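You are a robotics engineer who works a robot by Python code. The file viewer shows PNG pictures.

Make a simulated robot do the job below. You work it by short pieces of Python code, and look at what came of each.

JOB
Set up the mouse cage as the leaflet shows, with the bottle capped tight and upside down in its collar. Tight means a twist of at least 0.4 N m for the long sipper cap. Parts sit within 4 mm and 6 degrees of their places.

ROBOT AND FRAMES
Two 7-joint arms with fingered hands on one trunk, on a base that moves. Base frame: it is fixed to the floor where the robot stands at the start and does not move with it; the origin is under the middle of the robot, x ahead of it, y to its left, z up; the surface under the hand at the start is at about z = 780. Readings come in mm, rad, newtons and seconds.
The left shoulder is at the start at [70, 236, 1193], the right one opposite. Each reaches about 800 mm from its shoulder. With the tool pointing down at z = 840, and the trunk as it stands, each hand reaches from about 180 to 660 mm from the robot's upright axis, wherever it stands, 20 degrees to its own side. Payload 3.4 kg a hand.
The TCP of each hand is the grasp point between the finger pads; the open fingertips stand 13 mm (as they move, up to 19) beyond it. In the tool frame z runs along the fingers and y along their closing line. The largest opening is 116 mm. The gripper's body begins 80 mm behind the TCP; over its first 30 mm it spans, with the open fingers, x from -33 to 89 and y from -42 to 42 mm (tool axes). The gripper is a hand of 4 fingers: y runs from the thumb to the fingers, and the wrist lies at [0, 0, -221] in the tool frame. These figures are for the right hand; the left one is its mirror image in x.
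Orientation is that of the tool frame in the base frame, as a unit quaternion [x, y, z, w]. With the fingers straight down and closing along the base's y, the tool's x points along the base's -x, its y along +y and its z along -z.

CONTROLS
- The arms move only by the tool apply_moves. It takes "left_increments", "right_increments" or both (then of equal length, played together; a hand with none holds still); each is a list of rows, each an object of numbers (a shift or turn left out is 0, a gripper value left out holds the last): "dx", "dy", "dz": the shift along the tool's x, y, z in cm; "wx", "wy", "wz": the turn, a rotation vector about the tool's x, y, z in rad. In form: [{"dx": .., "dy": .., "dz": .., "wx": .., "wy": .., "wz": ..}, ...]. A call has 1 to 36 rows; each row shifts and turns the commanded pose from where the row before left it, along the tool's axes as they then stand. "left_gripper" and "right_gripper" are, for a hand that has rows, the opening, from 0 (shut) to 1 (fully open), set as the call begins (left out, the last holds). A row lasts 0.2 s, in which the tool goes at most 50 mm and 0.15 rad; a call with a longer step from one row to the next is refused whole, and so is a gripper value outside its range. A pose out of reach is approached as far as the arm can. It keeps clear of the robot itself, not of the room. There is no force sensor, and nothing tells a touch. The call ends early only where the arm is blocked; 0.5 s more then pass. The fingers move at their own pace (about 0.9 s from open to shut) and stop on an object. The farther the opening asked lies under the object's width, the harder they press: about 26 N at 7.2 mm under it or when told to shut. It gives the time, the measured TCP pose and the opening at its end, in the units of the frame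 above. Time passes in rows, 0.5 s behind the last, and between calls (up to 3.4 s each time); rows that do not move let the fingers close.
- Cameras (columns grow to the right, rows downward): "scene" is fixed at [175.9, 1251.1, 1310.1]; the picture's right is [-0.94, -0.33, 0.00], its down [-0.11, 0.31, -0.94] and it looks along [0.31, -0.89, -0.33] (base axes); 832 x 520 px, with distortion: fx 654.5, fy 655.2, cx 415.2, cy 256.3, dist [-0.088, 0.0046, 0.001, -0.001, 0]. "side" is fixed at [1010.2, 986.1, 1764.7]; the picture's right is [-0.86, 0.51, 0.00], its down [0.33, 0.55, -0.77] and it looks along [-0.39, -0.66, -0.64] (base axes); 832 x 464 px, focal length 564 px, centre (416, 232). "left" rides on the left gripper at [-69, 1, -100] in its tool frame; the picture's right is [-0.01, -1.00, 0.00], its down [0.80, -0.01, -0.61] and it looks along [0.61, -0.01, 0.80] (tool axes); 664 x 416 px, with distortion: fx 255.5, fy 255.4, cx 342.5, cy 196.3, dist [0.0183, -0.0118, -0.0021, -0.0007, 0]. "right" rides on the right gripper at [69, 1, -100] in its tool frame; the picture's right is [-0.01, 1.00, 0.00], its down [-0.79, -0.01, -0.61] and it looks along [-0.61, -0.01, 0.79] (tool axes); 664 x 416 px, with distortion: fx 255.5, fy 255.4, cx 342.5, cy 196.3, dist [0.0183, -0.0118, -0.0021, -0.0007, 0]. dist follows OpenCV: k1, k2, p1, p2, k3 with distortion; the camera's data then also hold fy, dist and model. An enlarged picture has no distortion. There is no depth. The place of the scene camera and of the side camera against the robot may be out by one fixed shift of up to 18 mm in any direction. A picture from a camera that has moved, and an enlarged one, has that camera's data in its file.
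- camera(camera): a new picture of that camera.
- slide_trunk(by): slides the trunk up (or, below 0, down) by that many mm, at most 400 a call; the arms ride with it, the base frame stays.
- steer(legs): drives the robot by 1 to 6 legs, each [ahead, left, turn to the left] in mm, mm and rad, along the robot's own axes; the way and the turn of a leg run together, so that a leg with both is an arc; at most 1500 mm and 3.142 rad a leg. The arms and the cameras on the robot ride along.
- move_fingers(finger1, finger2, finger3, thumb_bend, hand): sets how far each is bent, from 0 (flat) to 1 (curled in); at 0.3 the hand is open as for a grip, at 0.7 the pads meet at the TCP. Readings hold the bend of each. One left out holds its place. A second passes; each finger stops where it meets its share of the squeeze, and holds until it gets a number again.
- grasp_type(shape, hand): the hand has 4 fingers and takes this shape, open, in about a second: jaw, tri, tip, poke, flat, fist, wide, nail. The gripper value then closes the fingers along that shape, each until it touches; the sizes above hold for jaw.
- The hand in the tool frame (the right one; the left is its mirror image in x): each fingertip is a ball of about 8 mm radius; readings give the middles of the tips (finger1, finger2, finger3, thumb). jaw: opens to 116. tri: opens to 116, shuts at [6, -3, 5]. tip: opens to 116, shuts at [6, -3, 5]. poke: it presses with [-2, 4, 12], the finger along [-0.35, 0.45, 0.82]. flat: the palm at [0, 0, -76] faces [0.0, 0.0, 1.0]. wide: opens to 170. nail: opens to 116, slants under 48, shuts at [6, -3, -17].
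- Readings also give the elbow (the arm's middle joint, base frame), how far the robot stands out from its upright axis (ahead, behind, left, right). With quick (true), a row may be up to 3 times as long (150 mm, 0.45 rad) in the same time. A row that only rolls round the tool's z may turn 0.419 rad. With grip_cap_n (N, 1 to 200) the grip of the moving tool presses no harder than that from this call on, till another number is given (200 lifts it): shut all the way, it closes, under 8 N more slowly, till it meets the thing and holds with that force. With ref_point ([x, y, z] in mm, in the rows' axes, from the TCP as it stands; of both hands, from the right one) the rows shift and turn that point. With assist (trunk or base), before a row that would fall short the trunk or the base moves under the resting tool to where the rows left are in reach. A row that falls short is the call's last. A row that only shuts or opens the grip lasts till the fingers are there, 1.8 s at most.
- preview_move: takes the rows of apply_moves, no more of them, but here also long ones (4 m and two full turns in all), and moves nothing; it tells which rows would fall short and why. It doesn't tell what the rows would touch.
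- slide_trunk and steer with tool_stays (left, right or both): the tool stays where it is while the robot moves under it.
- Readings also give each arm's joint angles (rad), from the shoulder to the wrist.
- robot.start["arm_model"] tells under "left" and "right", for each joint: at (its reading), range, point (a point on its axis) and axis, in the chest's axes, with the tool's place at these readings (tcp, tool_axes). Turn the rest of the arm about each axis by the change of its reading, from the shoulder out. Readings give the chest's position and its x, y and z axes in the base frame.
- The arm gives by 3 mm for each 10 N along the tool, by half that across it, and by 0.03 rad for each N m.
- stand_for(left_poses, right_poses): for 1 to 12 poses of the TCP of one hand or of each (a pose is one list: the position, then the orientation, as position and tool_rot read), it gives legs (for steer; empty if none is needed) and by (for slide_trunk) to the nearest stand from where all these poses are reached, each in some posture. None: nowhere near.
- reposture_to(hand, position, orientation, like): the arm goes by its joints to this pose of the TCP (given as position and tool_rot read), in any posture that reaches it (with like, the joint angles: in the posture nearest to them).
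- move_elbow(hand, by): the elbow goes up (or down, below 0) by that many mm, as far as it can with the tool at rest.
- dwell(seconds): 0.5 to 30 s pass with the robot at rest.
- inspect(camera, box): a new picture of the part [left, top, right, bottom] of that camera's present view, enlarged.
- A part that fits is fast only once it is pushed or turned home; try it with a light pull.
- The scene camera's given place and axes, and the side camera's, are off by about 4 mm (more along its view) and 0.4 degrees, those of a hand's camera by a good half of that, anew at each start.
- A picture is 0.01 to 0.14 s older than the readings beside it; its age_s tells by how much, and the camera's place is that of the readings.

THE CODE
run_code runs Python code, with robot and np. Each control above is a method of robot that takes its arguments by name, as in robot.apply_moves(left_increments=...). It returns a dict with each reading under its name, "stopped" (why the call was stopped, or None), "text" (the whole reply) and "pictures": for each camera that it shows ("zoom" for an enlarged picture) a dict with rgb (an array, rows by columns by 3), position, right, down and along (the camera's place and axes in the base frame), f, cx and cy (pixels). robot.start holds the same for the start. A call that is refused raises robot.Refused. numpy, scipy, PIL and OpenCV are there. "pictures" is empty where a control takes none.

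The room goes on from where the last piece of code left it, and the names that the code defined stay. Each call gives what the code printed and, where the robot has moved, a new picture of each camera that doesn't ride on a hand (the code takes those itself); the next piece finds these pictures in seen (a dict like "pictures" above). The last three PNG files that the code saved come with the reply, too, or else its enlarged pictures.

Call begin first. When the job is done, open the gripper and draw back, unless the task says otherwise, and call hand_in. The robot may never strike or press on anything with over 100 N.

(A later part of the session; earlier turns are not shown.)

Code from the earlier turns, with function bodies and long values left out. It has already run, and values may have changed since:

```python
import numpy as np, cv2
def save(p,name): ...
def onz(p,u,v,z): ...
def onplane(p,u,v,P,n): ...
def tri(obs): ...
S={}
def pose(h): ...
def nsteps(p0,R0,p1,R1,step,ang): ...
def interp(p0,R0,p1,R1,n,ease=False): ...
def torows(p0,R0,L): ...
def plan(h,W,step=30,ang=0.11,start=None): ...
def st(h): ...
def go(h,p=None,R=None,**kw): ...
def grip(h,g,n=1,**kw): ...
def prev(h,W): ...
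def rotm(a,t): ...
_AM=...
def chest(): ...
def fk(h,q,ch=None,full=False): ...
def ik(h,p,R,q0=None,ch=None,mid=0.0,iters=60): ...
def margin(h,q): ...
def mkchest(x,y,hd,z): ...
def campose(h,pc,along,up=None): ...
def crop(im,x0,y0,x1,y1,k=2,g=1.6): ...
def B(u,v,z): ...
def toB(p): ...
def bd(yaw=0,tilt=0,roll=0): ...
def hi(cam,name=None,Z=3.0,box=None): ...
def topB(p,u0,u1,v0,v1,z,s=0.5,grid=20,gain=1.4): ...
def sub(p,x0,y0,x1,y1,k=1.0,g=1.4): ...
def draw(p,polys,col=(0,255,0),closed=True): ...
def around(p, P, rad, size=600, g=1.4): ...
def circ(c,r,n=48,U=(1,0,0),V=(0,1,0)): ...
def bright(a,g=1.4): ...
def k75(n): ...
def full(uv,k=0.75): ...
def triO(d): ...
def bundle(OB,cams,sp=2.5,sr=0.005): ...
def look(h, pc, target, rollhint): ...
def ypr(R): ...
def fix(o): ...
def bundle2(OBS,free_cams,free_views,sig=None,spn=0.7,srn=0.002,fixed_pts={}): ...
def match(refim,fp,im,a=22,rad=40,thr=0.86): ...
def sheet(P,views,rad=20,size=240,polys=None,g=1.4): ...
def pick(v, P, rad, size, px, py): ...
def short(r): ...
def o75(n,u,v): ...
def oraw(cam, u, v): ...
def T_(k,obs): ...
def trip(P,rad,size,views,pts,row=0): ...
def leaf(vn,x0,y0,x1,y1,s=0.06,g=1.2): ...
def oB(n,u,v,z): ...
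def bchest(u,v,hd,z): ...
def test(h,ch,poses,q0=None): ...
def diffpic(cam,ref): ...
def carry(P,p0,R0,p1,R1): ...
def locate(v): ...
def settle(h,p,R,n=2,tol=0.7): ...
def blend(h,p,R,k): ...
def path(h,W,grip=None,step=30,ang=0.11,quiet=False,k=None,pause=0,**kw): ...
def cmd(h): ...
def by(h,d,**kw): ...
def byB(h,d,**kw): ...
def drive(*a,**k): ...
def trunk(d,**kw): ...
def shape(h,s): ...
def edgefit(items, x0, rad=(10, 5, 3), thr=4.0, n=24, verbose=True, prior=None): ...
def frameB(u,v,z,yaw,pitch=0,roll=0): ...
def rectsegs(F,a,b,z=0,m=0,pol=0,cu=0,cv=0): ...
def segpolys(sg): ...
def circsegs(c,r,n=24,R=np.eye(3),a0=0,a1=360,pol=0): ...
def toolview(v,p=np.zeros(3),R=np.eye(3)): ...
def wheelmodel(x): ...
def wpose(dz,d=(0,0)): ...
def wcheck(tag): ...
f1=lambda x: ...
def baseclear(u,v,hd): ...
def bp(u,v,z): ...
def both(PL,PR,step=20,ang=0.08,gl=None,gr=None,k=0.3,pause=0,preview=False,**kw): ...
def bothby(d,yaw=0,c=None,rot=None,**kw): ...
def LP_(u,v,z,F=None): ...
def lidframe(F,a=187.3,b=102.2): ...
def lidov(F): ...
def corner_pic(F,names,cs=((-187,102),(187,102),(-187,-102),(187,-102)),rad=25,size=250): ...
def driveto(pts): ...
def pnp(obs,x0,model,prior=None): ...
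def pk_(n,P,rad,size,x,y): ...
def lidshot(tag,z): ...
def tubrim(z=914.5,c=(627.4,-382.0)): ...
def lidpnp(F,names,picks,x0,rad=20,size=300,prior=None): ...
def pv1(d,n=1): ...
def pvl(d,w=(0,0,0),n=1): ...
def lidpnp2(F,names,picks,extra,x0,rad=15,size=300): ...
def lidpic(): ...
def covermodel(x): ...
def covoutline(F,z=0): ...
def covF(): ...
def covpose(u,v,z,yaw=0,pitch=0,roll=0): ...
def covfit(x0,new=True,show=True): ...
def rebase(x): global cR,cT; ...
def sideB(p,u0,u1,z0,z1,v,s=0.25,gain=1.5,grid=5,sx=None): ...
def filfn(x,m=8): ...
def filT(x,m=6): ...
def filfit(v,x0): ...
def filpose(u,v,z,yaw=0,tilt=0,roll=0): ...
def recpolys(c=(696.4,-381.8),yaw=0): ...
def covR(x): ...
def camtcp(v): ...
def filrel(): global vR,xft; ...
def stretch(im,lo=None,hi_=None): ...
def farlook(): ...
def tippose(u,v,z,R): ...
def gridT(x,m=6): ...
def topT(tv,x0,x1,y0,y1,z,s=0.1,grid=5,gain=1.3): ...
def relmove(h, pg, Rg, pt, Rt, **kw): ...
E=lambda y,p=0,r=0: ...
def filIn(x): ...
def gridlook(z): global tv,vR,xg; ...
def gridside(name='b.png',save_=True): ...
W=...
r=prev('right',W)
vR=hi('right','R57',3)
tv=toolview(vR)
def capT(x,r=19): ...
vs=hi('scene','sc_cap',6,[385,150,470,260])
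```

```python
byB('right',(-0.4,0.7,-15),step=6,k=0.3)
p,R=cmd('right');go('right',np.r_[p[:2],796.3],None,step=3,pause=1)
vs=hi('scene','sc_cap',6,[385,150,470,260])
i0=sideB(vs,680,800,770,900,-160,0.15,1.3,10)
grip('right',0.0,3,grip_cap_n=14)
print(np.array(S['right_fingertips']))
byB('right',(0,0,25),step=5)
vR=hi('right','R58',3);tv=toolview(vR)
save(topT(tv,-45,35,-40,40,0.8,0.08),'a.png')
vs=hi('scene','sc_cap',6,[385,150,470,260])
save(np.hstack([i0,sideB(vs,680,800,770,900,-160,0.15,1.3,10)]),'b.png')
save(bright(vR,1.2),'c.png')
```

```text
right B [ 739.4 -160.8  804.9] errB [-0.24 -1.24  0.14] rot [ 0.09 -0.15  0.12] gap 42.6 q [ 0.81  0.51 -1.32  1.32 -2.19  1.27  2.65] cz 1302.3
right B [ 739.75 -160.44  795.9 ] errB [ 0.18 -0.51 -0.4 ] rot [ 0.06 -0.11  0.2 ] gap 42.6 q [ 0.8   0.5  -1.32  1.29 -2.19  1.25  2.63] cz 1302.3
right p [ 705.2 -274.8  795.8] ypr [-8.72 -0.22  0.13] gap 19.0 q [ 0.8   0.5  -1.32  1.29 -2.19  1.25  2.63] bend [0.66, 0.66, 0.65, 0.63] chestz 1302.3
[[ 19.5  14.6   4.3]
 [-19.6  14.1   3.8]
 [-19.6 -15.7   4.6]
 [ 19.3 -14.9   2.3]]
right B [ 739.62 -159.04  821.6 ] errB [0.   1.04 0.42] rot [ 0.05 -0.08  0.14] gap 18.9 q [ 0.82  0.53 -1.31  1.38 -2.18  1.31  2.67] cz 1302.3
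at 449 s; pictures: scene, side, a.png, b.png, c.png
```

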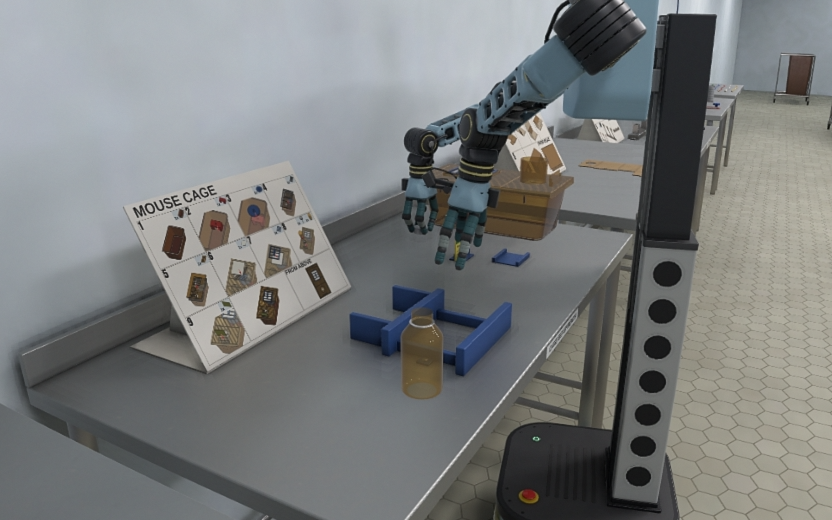

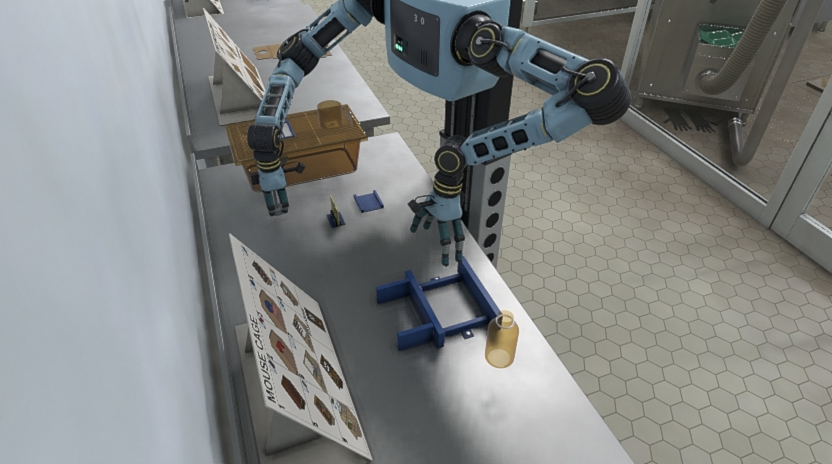

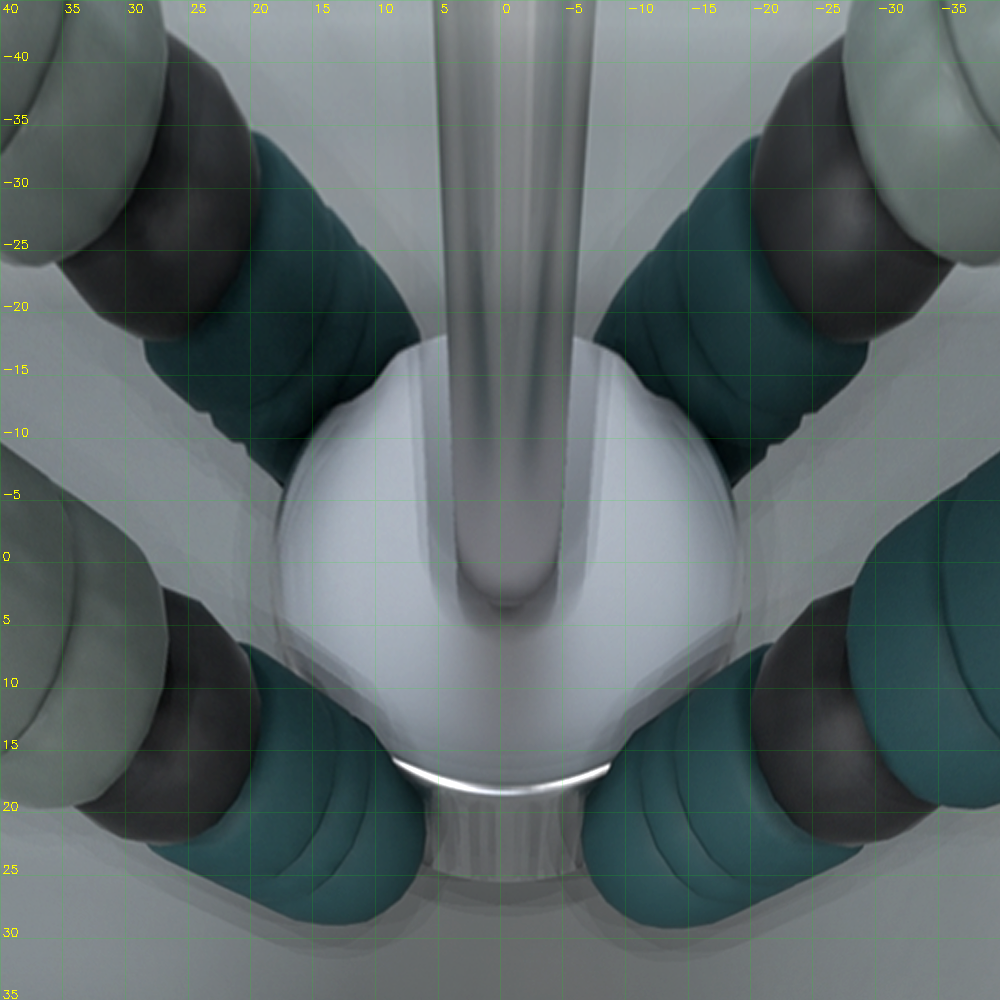

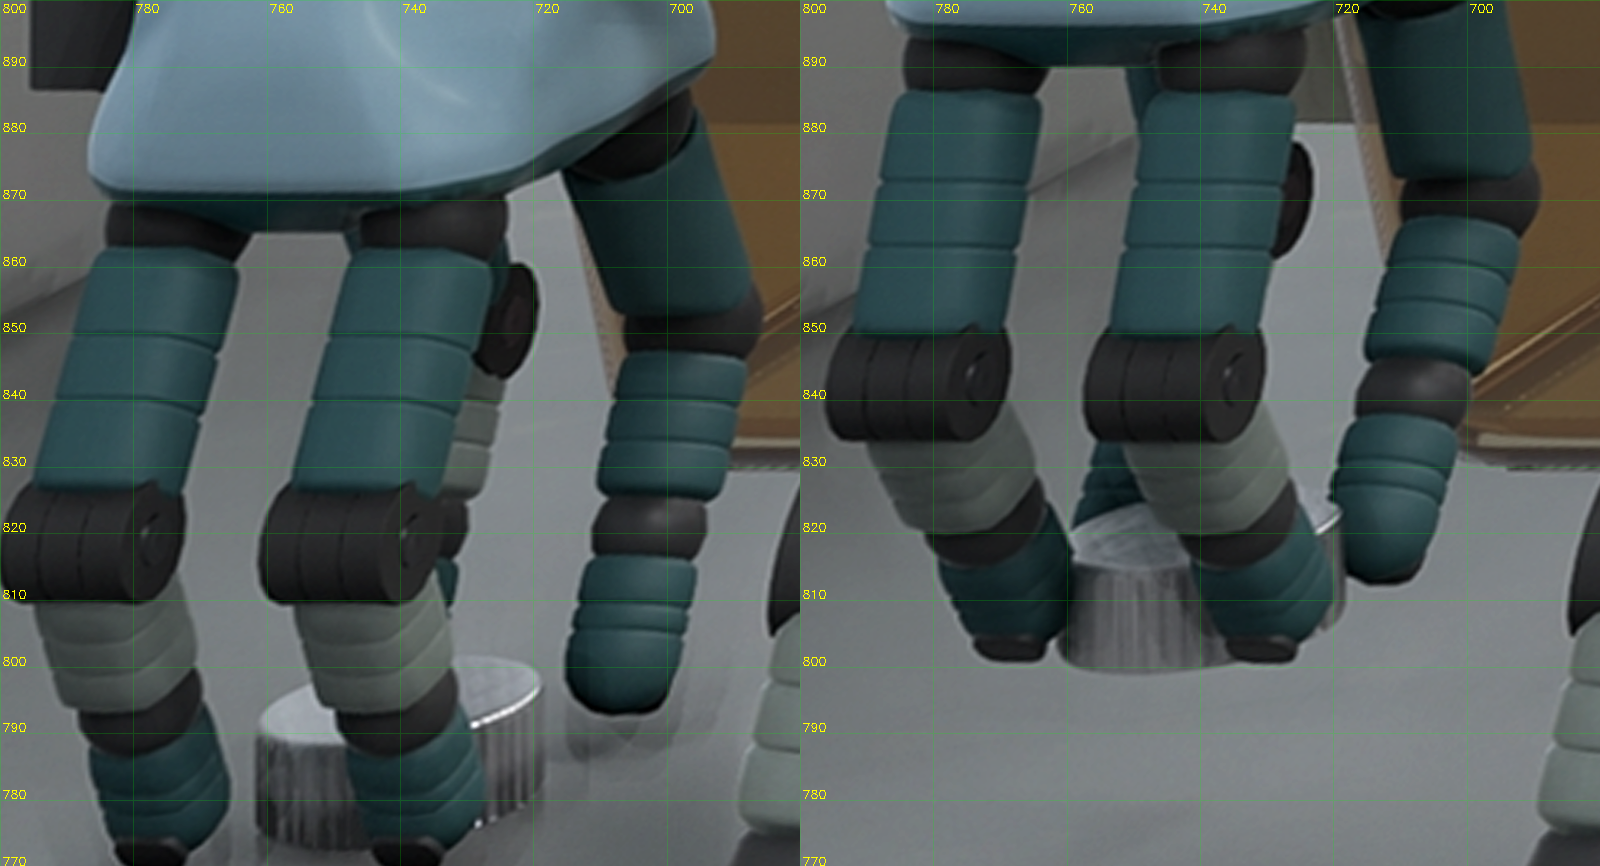

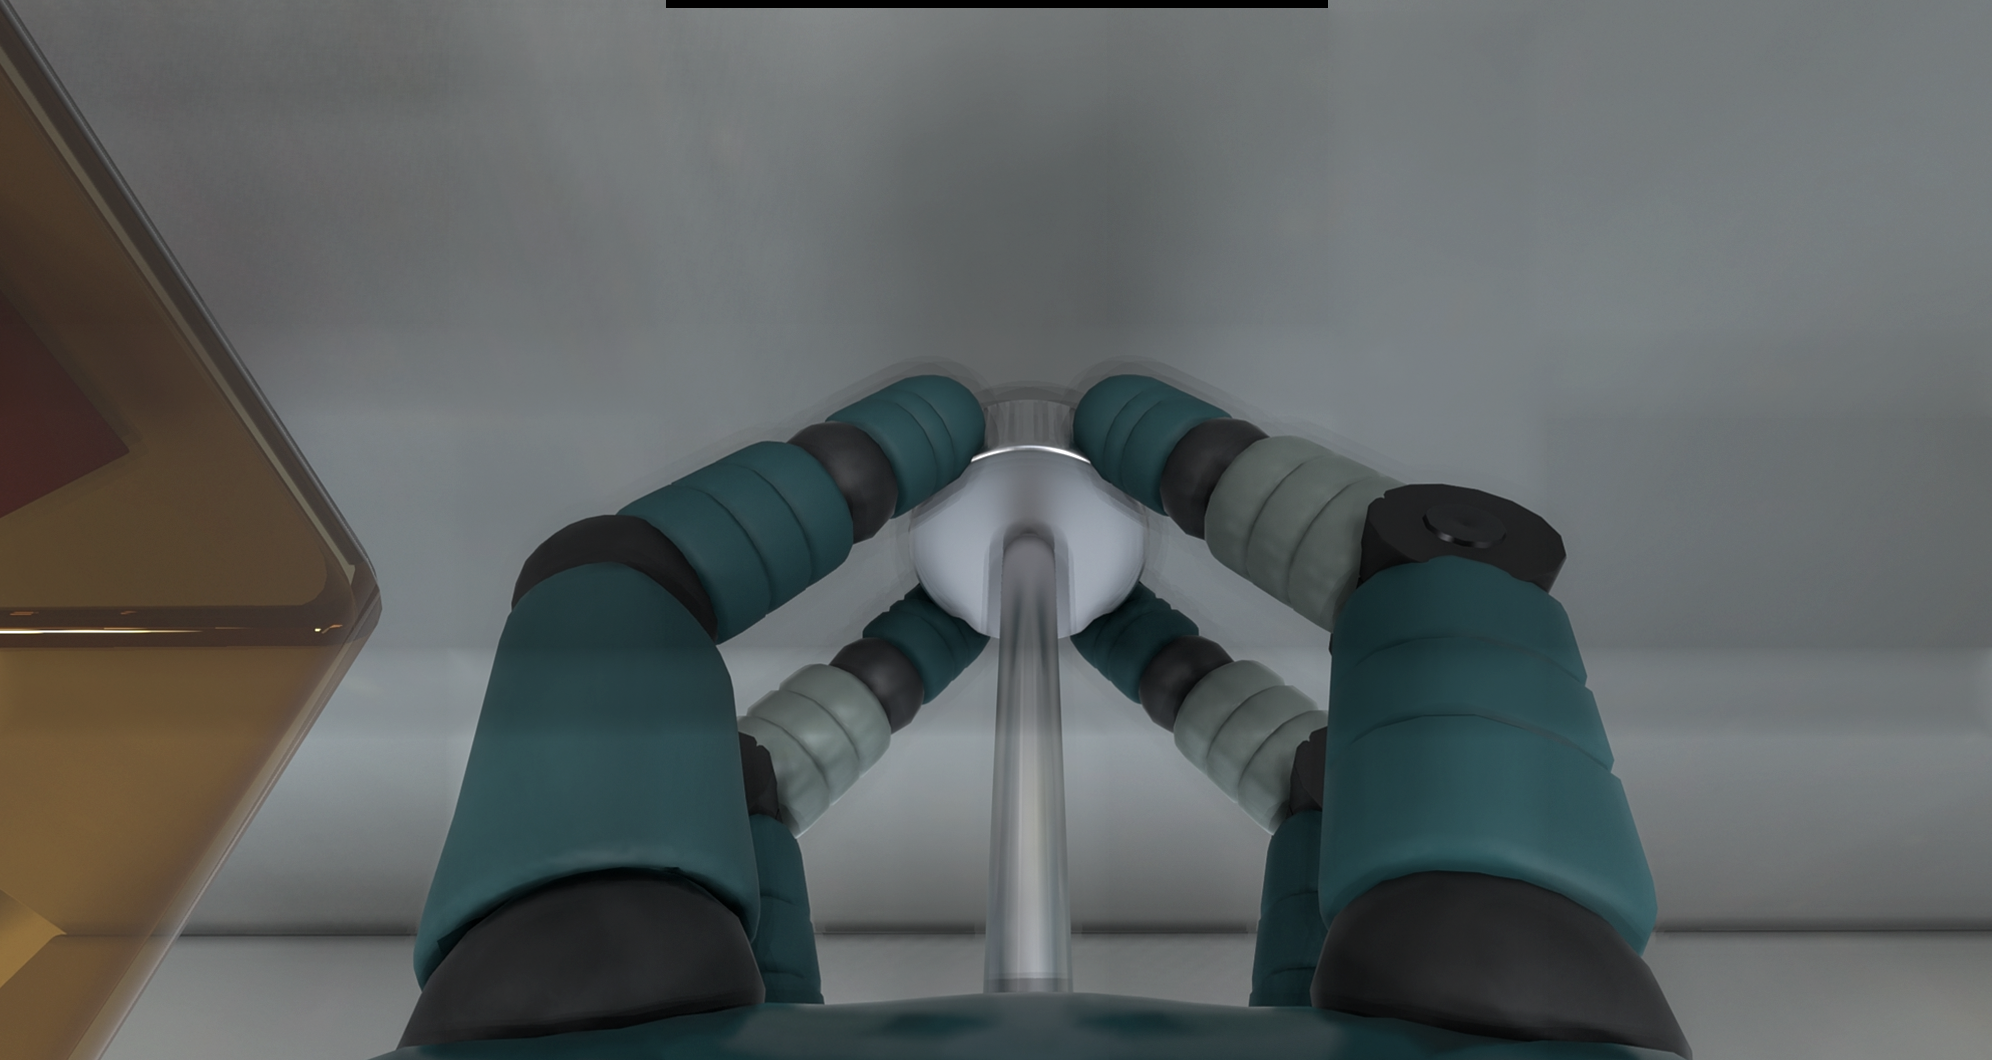

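```python
go('right',B(700,-140,960),bd(20),step=25)
vs=hi('scene','sc_bot',6,[385,295,460,405]);vd=hi('side','sd_bot',6,[470,300,535,380])
a=around(vs,B(388,492,846),80,1000,1.3);b=around(vd,B(388,492,846),80,1000,1.3)
save(np.hstack([a['rgb'],b['rgb']]),'a.png')
ch=bchest(40,400,0,1300)
test('left',ch,[(B(330,492,855),bd(0,-80)),(B(386,492,845),bd(0,-80))],q0=np.array([0.1,0.3,0,1.6,0,0,0]))
test('right',ch,[(B(388,492,912),bd(y)) for y in (20,60,120,180,240,280,320)])
```

```text
right B [ 700.16 -138.9   958.7 ] errB [ 0.16  1.1  -1.3 ] rot [-0.17  0.19 -0.4 ] gap 18.7 q [ 1.    0.65 -1.27  1.81 -2.02  1.61  2.57] cz 1302.1
left [330. 492. 855.] [-0.77  0.1  -0.54  1.66  0.77  0.75  0.7 ] err 0.0 0.0 margin 0.38
left [386. 492. 845.] [-0.57  0.13 -0.59  1.59  0.98  0.72  0.59] err 0.0 0.0 margin 0.53
right [388. 492. 912.] [ 1.07  0.   -1.61  1.49 -2.06  1.5   2.74] err 0.0 0.0 margin 0.26
right [388. 492. 912.] [ 1.2  -0.01 -1.74  1.49 -1.93  1.39  2.09] err 0.0 0.0 margin 0.39
right [388. 492. 912.] [ 1.28 -0.03 -1.81  1.49 -1.85  1.32  1.06] err 0.0 0.0 margin 0.37
right [388. 492. 912.] [ 1.3  -0.03 -1.84  1.49 -1.83  1.3   0.02] err 0.0 0.0 margin 0.37
right [388. 492. 912.] [ 1.31 -0.04 -1.84  1.49 -1.82  1.3  -1.02] err 0.0 0.0 margin 0.37
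right [388. 492. 912.] [ 1.31 -0.04 -1.84  1.49 -1.82  1.29 -1.72] err 0.0 0.0 margin 0.37
right [388. 492. 912.] [ 1.33 -0.04 -1.87  1.49 -1.79  1.27 -2.41] err 0.0 0.0 margin 0.36
at 450 s; pictures: scene, side, a.png
```

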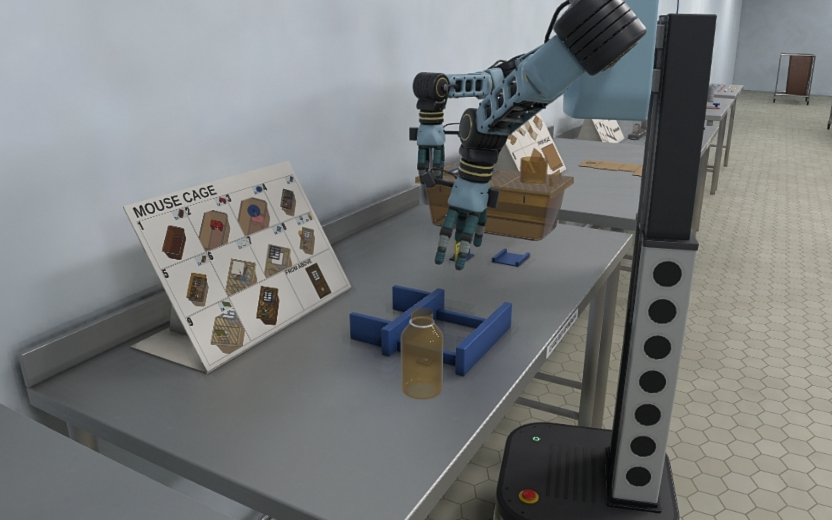

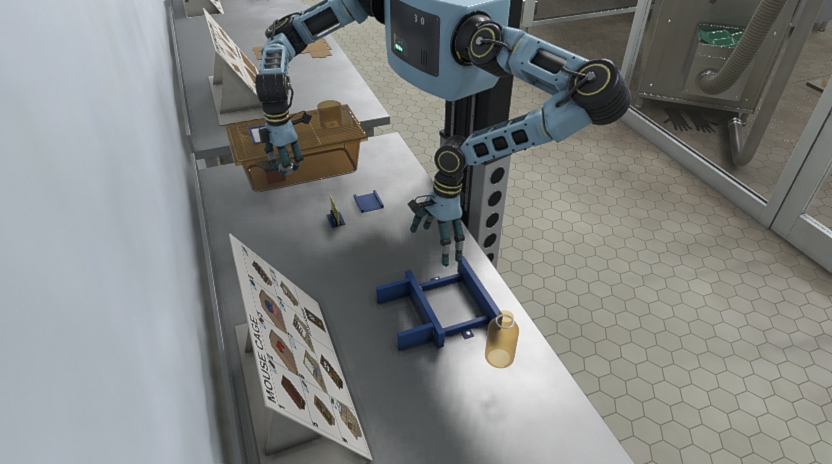

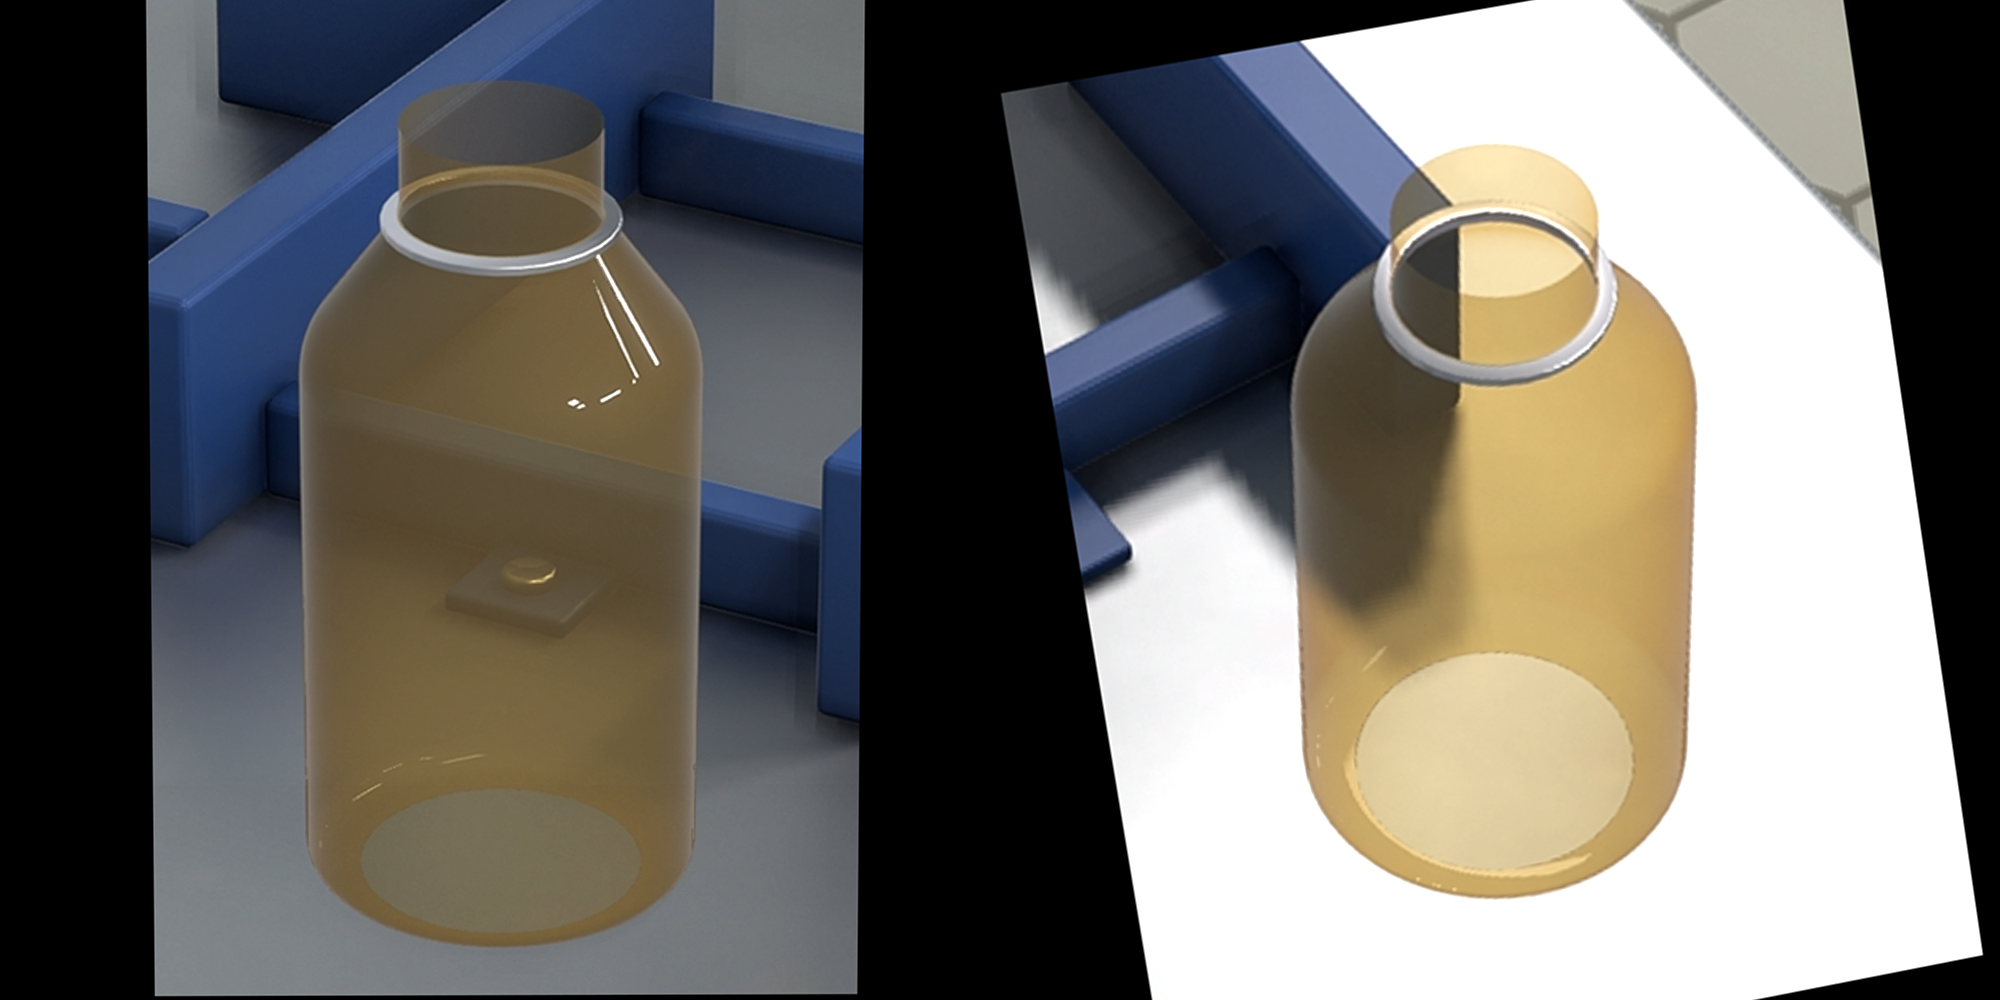

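```python
for nm,pa,pb in (('neck top',(502,123),(494,221)),('ring',(501,221),(495,294)),('bottom',(501,861),(494,762))):
    X,e=tri([(a,*pa),(b,*pb)]);print(nm,toB(X),e)
print('OD',400*0.16,'neck',205*0.16*0.965)
print('shoulder z',toB(onplane(a,501,372,B(388,492,846),np.r_[a['along'][:2],0])))
print(baseclear(40,400,0),baseclear(100,-100,5))
W=[(B(480,260,1010),bd(10,-30))]
prev('left',W)
```

```text
neck top [388.34 490.88 911.38] [0.12 0.12]
ring [388.33 491.12 894.75] [0.05 0.05]
bottom [388.47 490.92 778.01] [0.11 0.11]
OD 64.0 neck 31.651999999999997
shoulder z [387.86 491.93 868.87]
621.7411947573089 130.99814790754675
left hand would fall short: row 1 (row 1: joint 4 at its end (1 is at the shoulder); short by 67.0 mm and 0.262 rad; the last pose is in reach with the trunk moved by 100.0 mm; with assist the robot looks for a place from which the rows are in reach)
left fingertips at the last pose, as now bent (base frame): [[532.0, 247.0, 1015.0], [499.0, 246.0, 996.0], [501.0, 114.0, 996.0], [534.0, 114.0, 1015.0]]
at 450 s; pictures: scene, side
```

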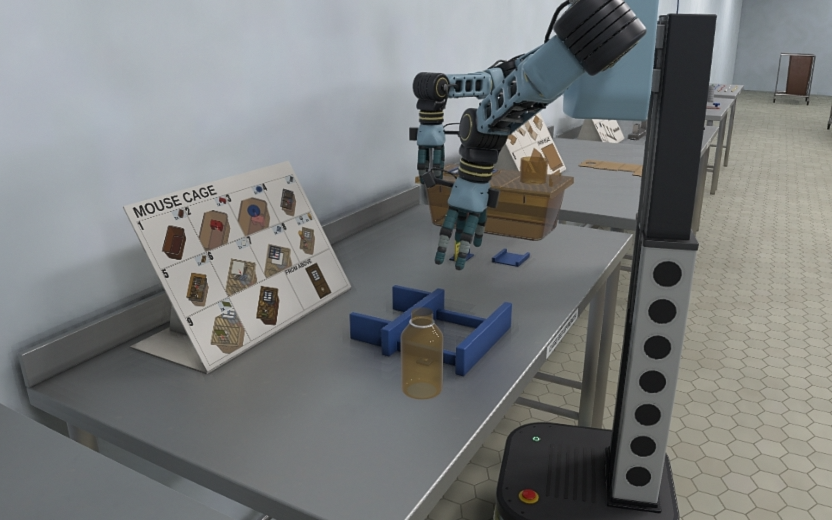

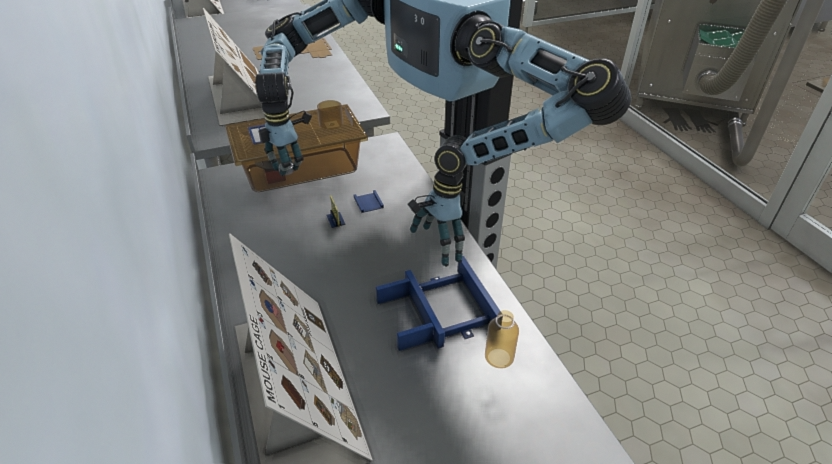

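```python
trunk(80)
drive(40,0,0)
drive(40,400,0)
```

```text
chest [224.1, -168.9, 1381.9]
robot at [47.4   0.56] -0.23191628111933582 chest [  49.57    2.22 1381.1 ]
left [ 333.65  319.16 1010.8 ] [ -4.91 -10.27   0.1 ]
right [ 483.64 -124.07 1039.9 ] [ 4.46  0.22 -0.24]
robot at [ 39.74 396.39] -0.1746205016062543 chest [  40.73  397.86 1379.7 ]
left [ 327.59  717.05 1010.2 ] [ -4.68 -10.39   0.1 ]
right [ 476.76  272.59 1039.1 ] [ 4.58  0.22 -0.24]
at 460 s; pictures: scene, side
```

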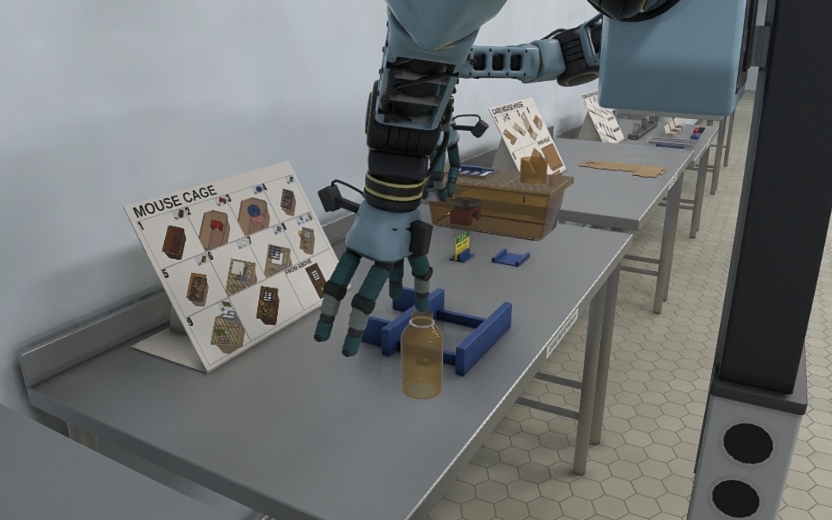

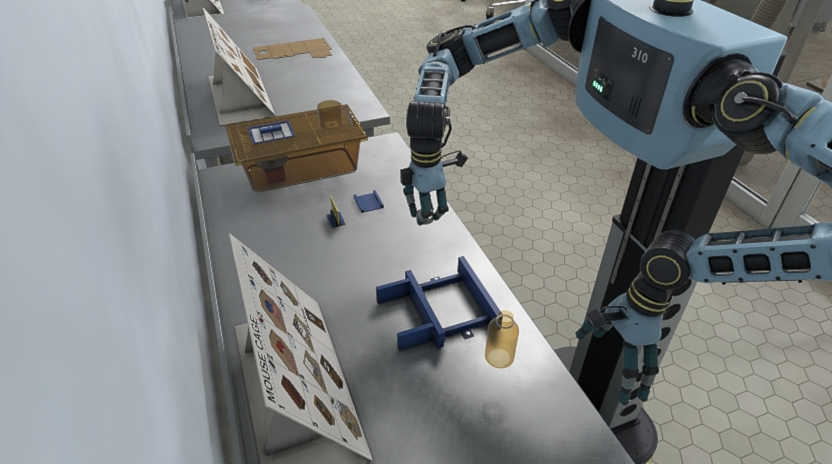

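```python
W=[(B(330,700,960),bd(0,-40)),(B(320,640,940),bd(0,-80)),(B(300,491,940),bd(0,-80))]
r=prev('left',W)
q=None
for p,R in W:
    q,e,a_=ik('left',p,R,q0=q,mid=0.05);print(q,round(e,1),round(a_,1),toB(fk('left',q,full=True)[2][3]))
```

```text
left hand would fall short: row 1, 2, 3 (row 1: joint 4, 5 at its end (1 is at the shoulder); short by 30.0 mm and 0.297 rad; another posture of the arm reaches the last pose; with assist the robot looks for a place from which the rows are in reach)
left fingertips at the last pose, as now bent (base frame): [[389.0, 501.0, 959.0], [383.0, 501.0, 921.0], [362.0, 371.0, 921.0], [368.0, 370.0, 959.0]]
[ 1.62  2.07 -2.55  2.43 -2.84  0.53 -0.66] 47.8 8.7 [  -6.83  882.21 1349.63]
[ 1.52  2.49 -2.55  2.39 -2.84 -0.2  -1.1 ] 159.8 22.3 [-100.24  813.63 1366.37]
[ 1.35  2.55 -2.55  2.49 -2.84 -0.34 -1.19] 259.1 23.9 [-109.43  801.09 1404.75]
at 460 s; pictures: scene, side
```

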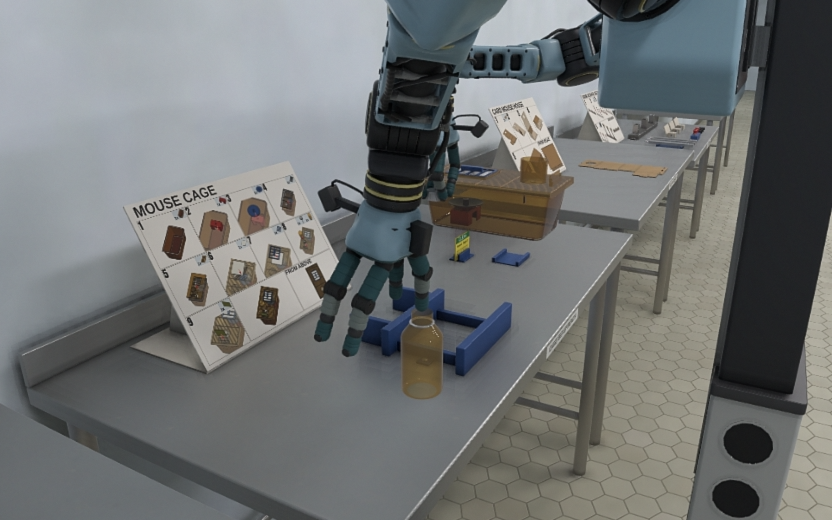

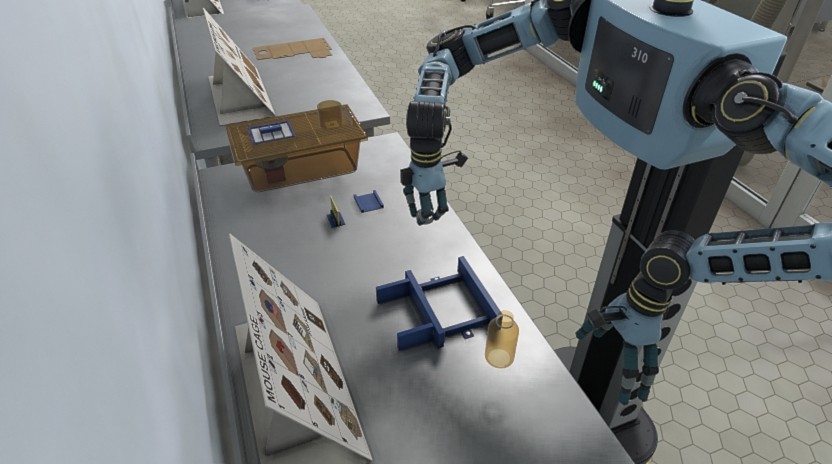

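```python
tp,tR=B(330,700,1020),bd(0,-80)
qt,e,a_=ik('left',tp,tR,q0=np.array([-0.7,0.3,-0.4,2.0,0.6,0.5,0.5]),mid=0.05);print(qt,e,a_)
q0=np.array(S['left_joint angles'])
for t in np.linspace(0,1,9):
    p,R,pts,_=fk('left',q0+(qt-q0)*t,full=True);print(round(t,2),toB(p),'wrist',toB(pts[5]),'elbow',toB(pts[3]),'cam',toB(p+R@np.array([-85,0,-110])))
print(_AM['left']['rg'])
```

```text
[-0.89  1.2  -0.57  2.14  1.54  1.18  0.76] 3.557973134596727e-05 3.7317868458153954e-06
0.0 [ 323.06  717.28 1010.27] wrist [ 283.14  719.95 1228.03] elbow [ 107.87  908.67 1390.99] cam [ 386.54  711.74 1133.82]
0.12 [227.12 658.79 994.27] wrist [ 276.97  714.39 1202.69] elbow [ 119.32  908.63 1376.78] cam [ 328.86  712.12 1072.55]
0.25 [ 154.98  591.06 1026.34] wrist [ 266.61  708.68 1177.08] elbow [ 124.98  907.6  1359.45] cam [ 250.06  691.68 1038.98]
0.38 [ 128.81  530.22 1089.44] wrist [ 251.87  703.35 1151.91] elbow [ 124.19  905.63 1340.78] cam [ 174.53  654.09 1045.95]
0.5 [ 155.86  493.03 1154.75] wrist [ 232.68  698.94 1127.91] elbow [ 116.83  902.76 1322.64] cam [ 129.93  612.32 1088.25]
0.62 [ 223.24  492.24 1191.36] wrist [ 209.04  695.95 1105.81] elbow [ 103.23  899.07 1306.89] cam [ 131.89  584.81 1142.25]
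0.75 [ 299.9   532.39 1178.36] wrist [ 180.98  694.89 1086.31] elbow [  84.21  894.59 1295.22] cam [ 172.58  588.16 1176.72]
0.88 [ 346.46  607.19 1114.37] wrist [ 148.58  696.16 1070.23] elbow [  61.01  889.36 1289.06] cam [ 220.89  629.17 1169.81]
1.0 [ 330.  700. 1020.] wrist [ 111.96  700.1  1058.46] elbow [  35.16  883.44 1289.5 ] cam [ 236.43  700.   1122.81]
[[-1.15  2.97]
 [-0.4   2.57]
 [-2.57  2.57]
 [ 0.03  2.51]
 [-2.86  2.86]
 [-2.01  2.01]
 [-3.    3.  ]]
at 460 s; pictures: none, as the robot has not moved
```

```python
def atwrist(w,R): return (B(*w)+R[:,2]*221,R)
W=[atwrist((270,760,1130),bd(-20,-15)),atwrist((250,770,1080),bd(-45,-45)),atwrist((220,770,1020),bd(-35,-70)),atwrist((130,680,990),bd(-15,-80)),(B(300,491,940),bd(0,-80))]
for p,R in W: print(toB(p))
r=prev('left',W)
q=None;pp,RR=pose('left')
for p,R in W:
    for p_,R_ in interp(pp,RR,p,R,8,False): q,e,a_=ik('left',p_,R_,q0=q,mid=0.0)
    pp,RR=p,R;print(q,round(e,1),round(a_,1),toB(fk('left',q,full=True)[2][3]))
```

```text
[323.75 740.44 916.53]
[360.5  659.5  923.73]
[390.12 650.88 944.41]
[340.23 623.67 951.62]
[300. 491. 940.]
every row is in reach
left fingertips at the last pose, as now bent (base frame): [[389.0, 501.0, 959.0], [382.0, 501.0, 922.0], [361.0, 371.0, 921.0], [368.0, 370.0, 959.0]]
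[ 0.48  1.57 -1.48  2.16 -2.53  0.59 -0.84] 0.0 0.0 [ 124.25  907.19 1354.07]
[-0.55  1.37 -0.5   2.01 -2.84  0.01 -1.12] 0.0 0.0 [  94.21  899.19 1308.42]
[-0.7   0.97 -0.27  1.82 -2.84 -0.39 -1.32] 0.0 0.0 [  24.47  854.76 1238.39]
[-0.93  0.43 -0.15  1.85 -2.84 -0.52 -1.67] 0.0 0.0 [ -75.25  744.41 1206.4 ]
[-0.95 -0.1  -0.36  1.69 -2.84 -0.69 -2.13] 0.0 0.0 [ -97.83  597.43 1200.41]
at 460 s; pictures: scene, side
```

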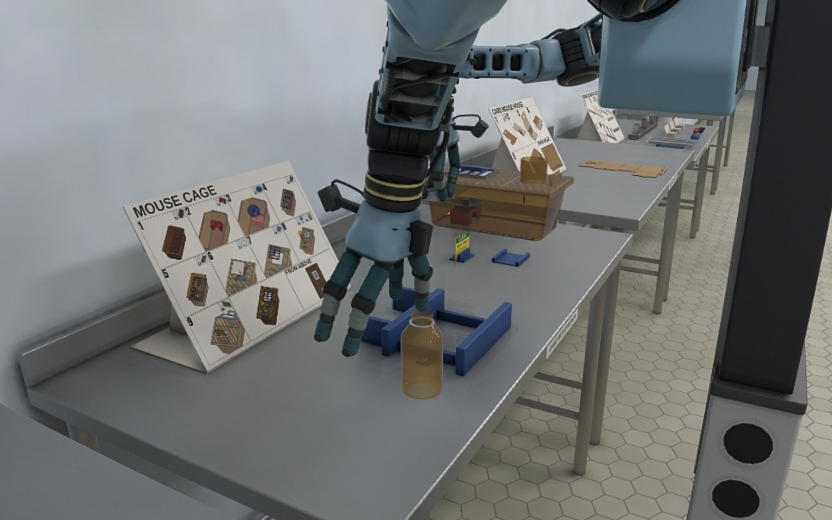

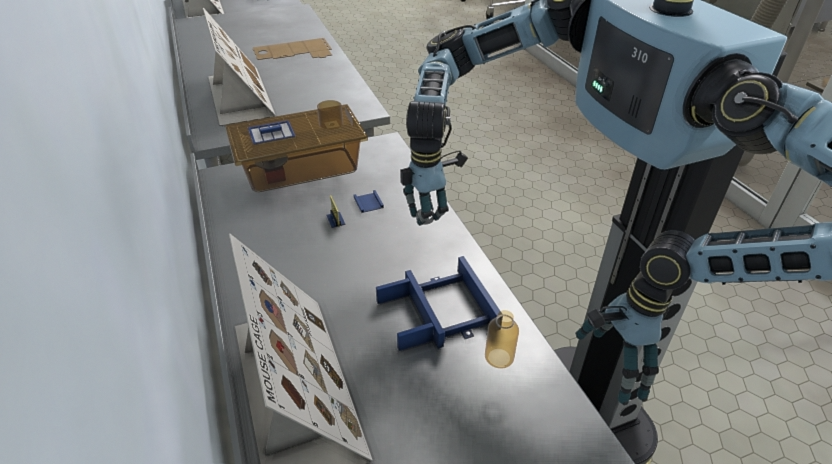

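```python
path('left',W[:4],step=30,ang=0.09)
if not S['bad']:
    path('left',[(B(315,540,950),bd(-8,-80)),(B(312,505,945),bd(-8,-80))],step=25)
if not S['bad']: trunk(-85)
for h in('left','right'): print(h,toB(pose(h)[0]),np.array(S[h+'_joint angles']),toB(S[h+'_elbow']))
vL=hi('left','L30',3)
save(bright(vL,1.2),'a.png')
```

```text
left B [339.34 622.32 952.8 ] errB [-0.89 -1.35  1.18] rot [ 0.05  0.44 -0.03] gap 114.6 q [-0.88  0.65 -0.32  1.86 -2.4  -0.63 -2.  ] cz 1380.1
left B [311.16 504.22 945.3 ] errB [-0.84 -0.78  0.3 ] rot [ 0.12 -0.07 -0.27] gap 114.6 q [-0.84  0.28 -0.54  1.77 -2.41 -0.7  -2.34] cz 1382.1
chest [101.8, 384.7, 1295.6]
left [311.54 503.77 862.  ] [-0.83  0.28 -0.54  1.77 -2.4  -0.7  -2.34] [ -73.03  696.28 1099.6 ]
right [476.63 272.77 953.2 ] [ 1.01  0.65 -1.28  1.8  -2.01  1.61  2.57] [ 308.82   16.68 1180.2 ]
at 470 s; pictures: scene, side, a.png
```

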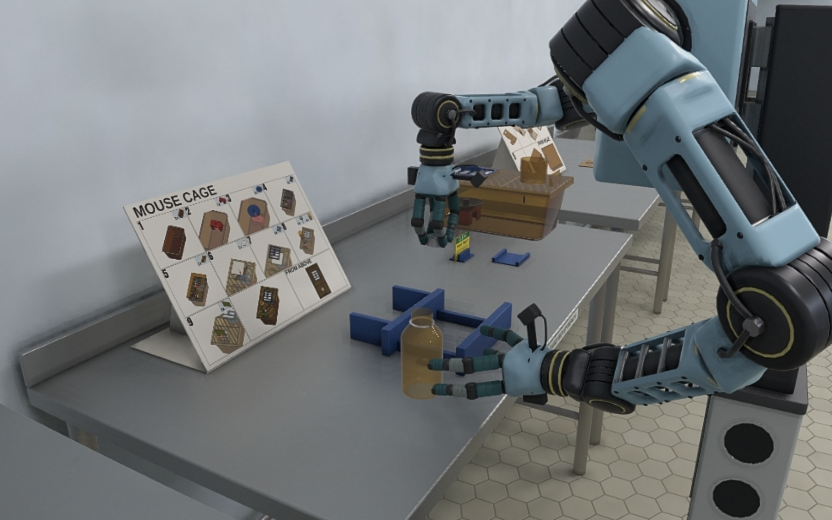

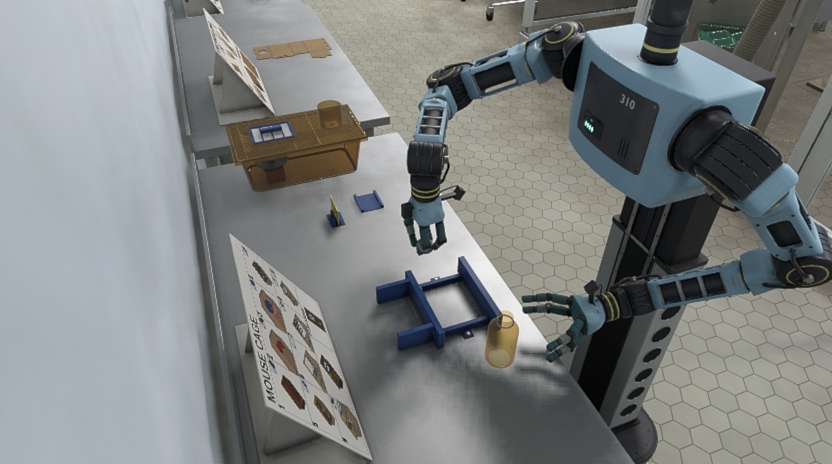

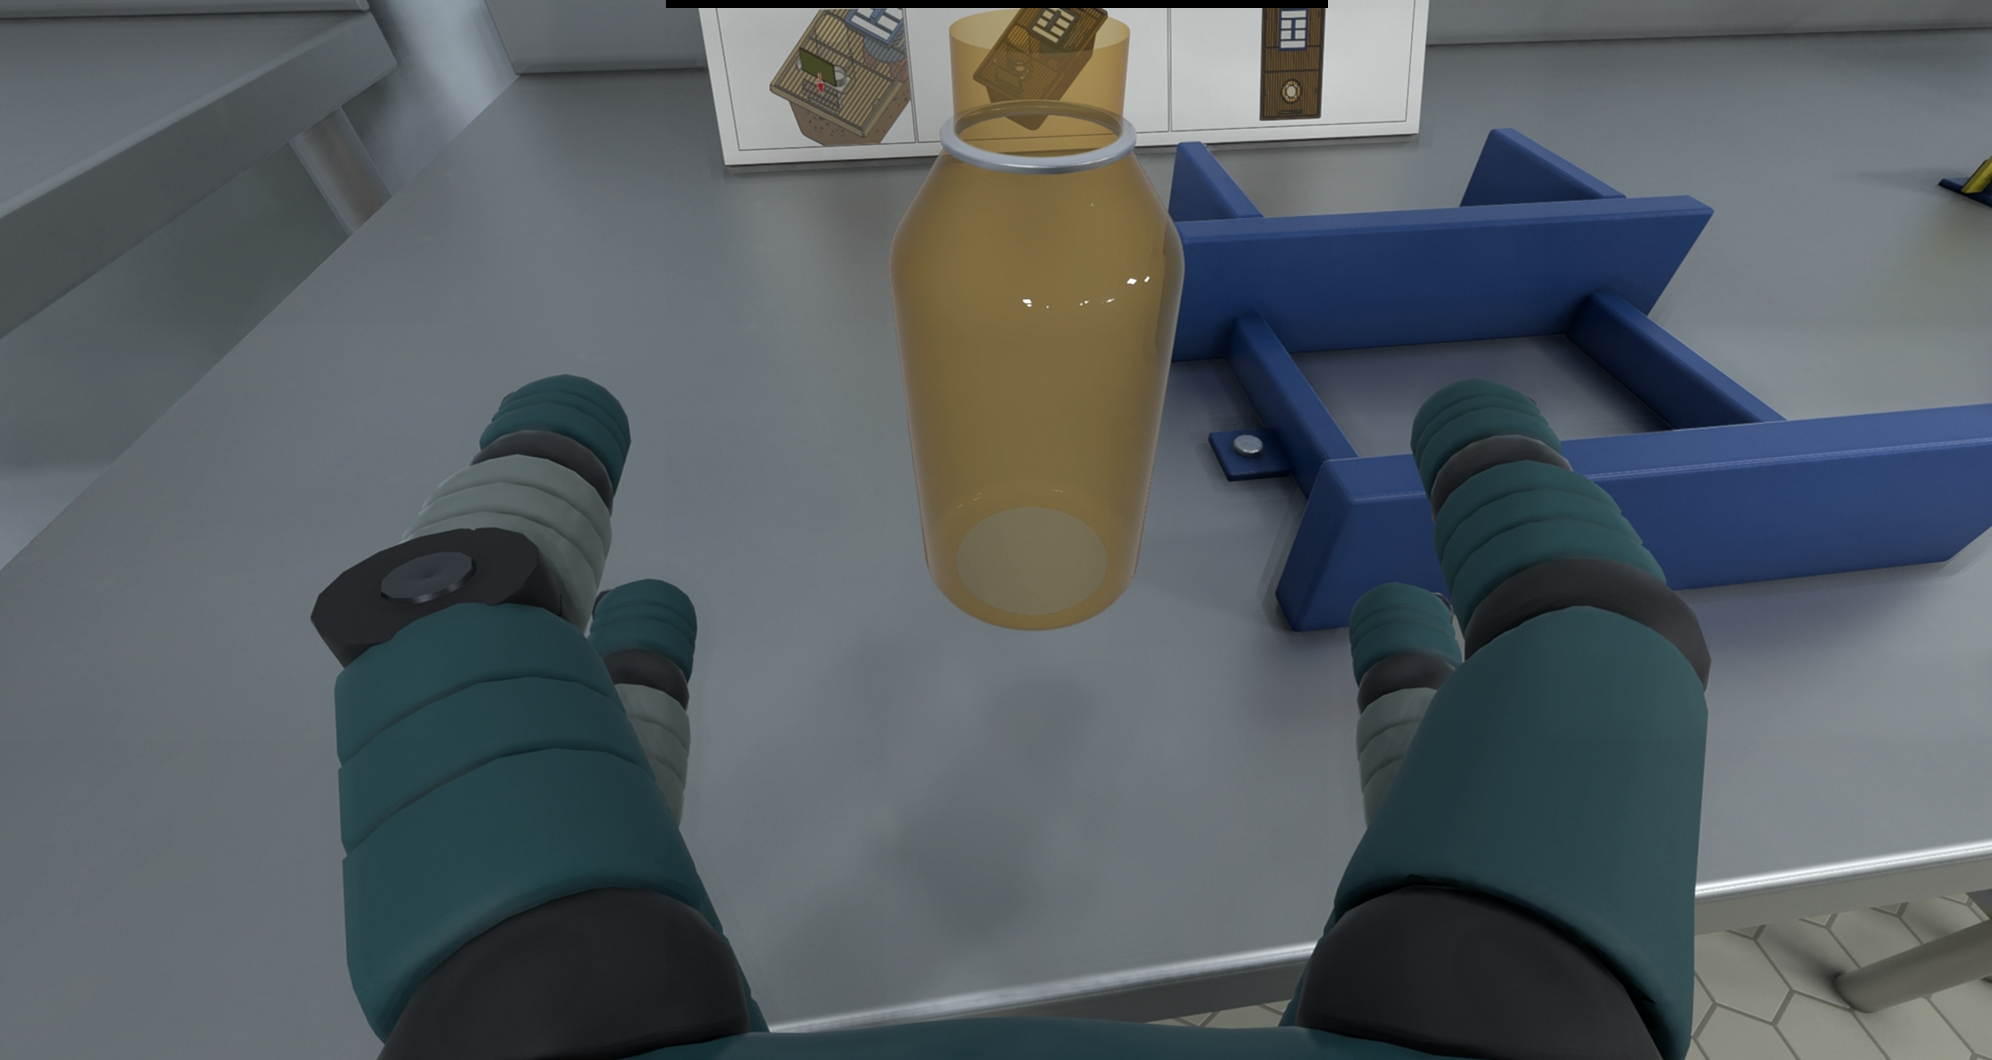

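```python
print('beam',toB(onz(vL,1322,462,829)),toB(onz(vL,1350,497,829)),toB(onz(vL,1293,630,780)))
print('ring',toB(onz(vL,1039,136,894.7)),'bottom',toB(onz(vL,1032,560,779)))
RL=bd(-25,-80)
def lpose(back,z=843,c=(388.4,491)): 
    p=B(c[0],c[1],z)-RL[:,2]*(4.0+back);return p,RL
W=[lpose(70),lpose(0)]
prev('left',W)
path('left',W[:1],step=15,ang=0.06,grip=0.76)
vL=hi('left','L31',3)
save(bright(vL,1.2),'a.png')
print(np.array(S['left_fingertips']))
```

```text
beam [365.06 423.2  829.  ] [351.66 421.94 829.  ] [351.49 422.59 780.  ]
ring [395.49 490.12 894.7 ] bottom [390.12 491.17 779.  ]
every row is in reach
left fingertips at the last pose, as now bent (base frame): [[501.0, 478.0, 861.0], [495.0, 481.0, 823.0], [421.0, 371.0, 823.0], [426.0, 368.0, 861.0]]
left B [321.73 521.8  854.9 ] errB [-0.62  0.   -0.95] rot [ 0.06 -0.17  0.13] gap 88.5 q [-0.72  0.6  -0.59  1.8  -2.44 -0.61 -2.12] cz 1295.6
[[-19.   52.4   5. ]
 [ 18.8  52.1   4.9]
 [ 20.  -51.8   5.9]
 [-18.9 -51.2   4.6]]
at 473 s; pictures: scene, side, a.png
```

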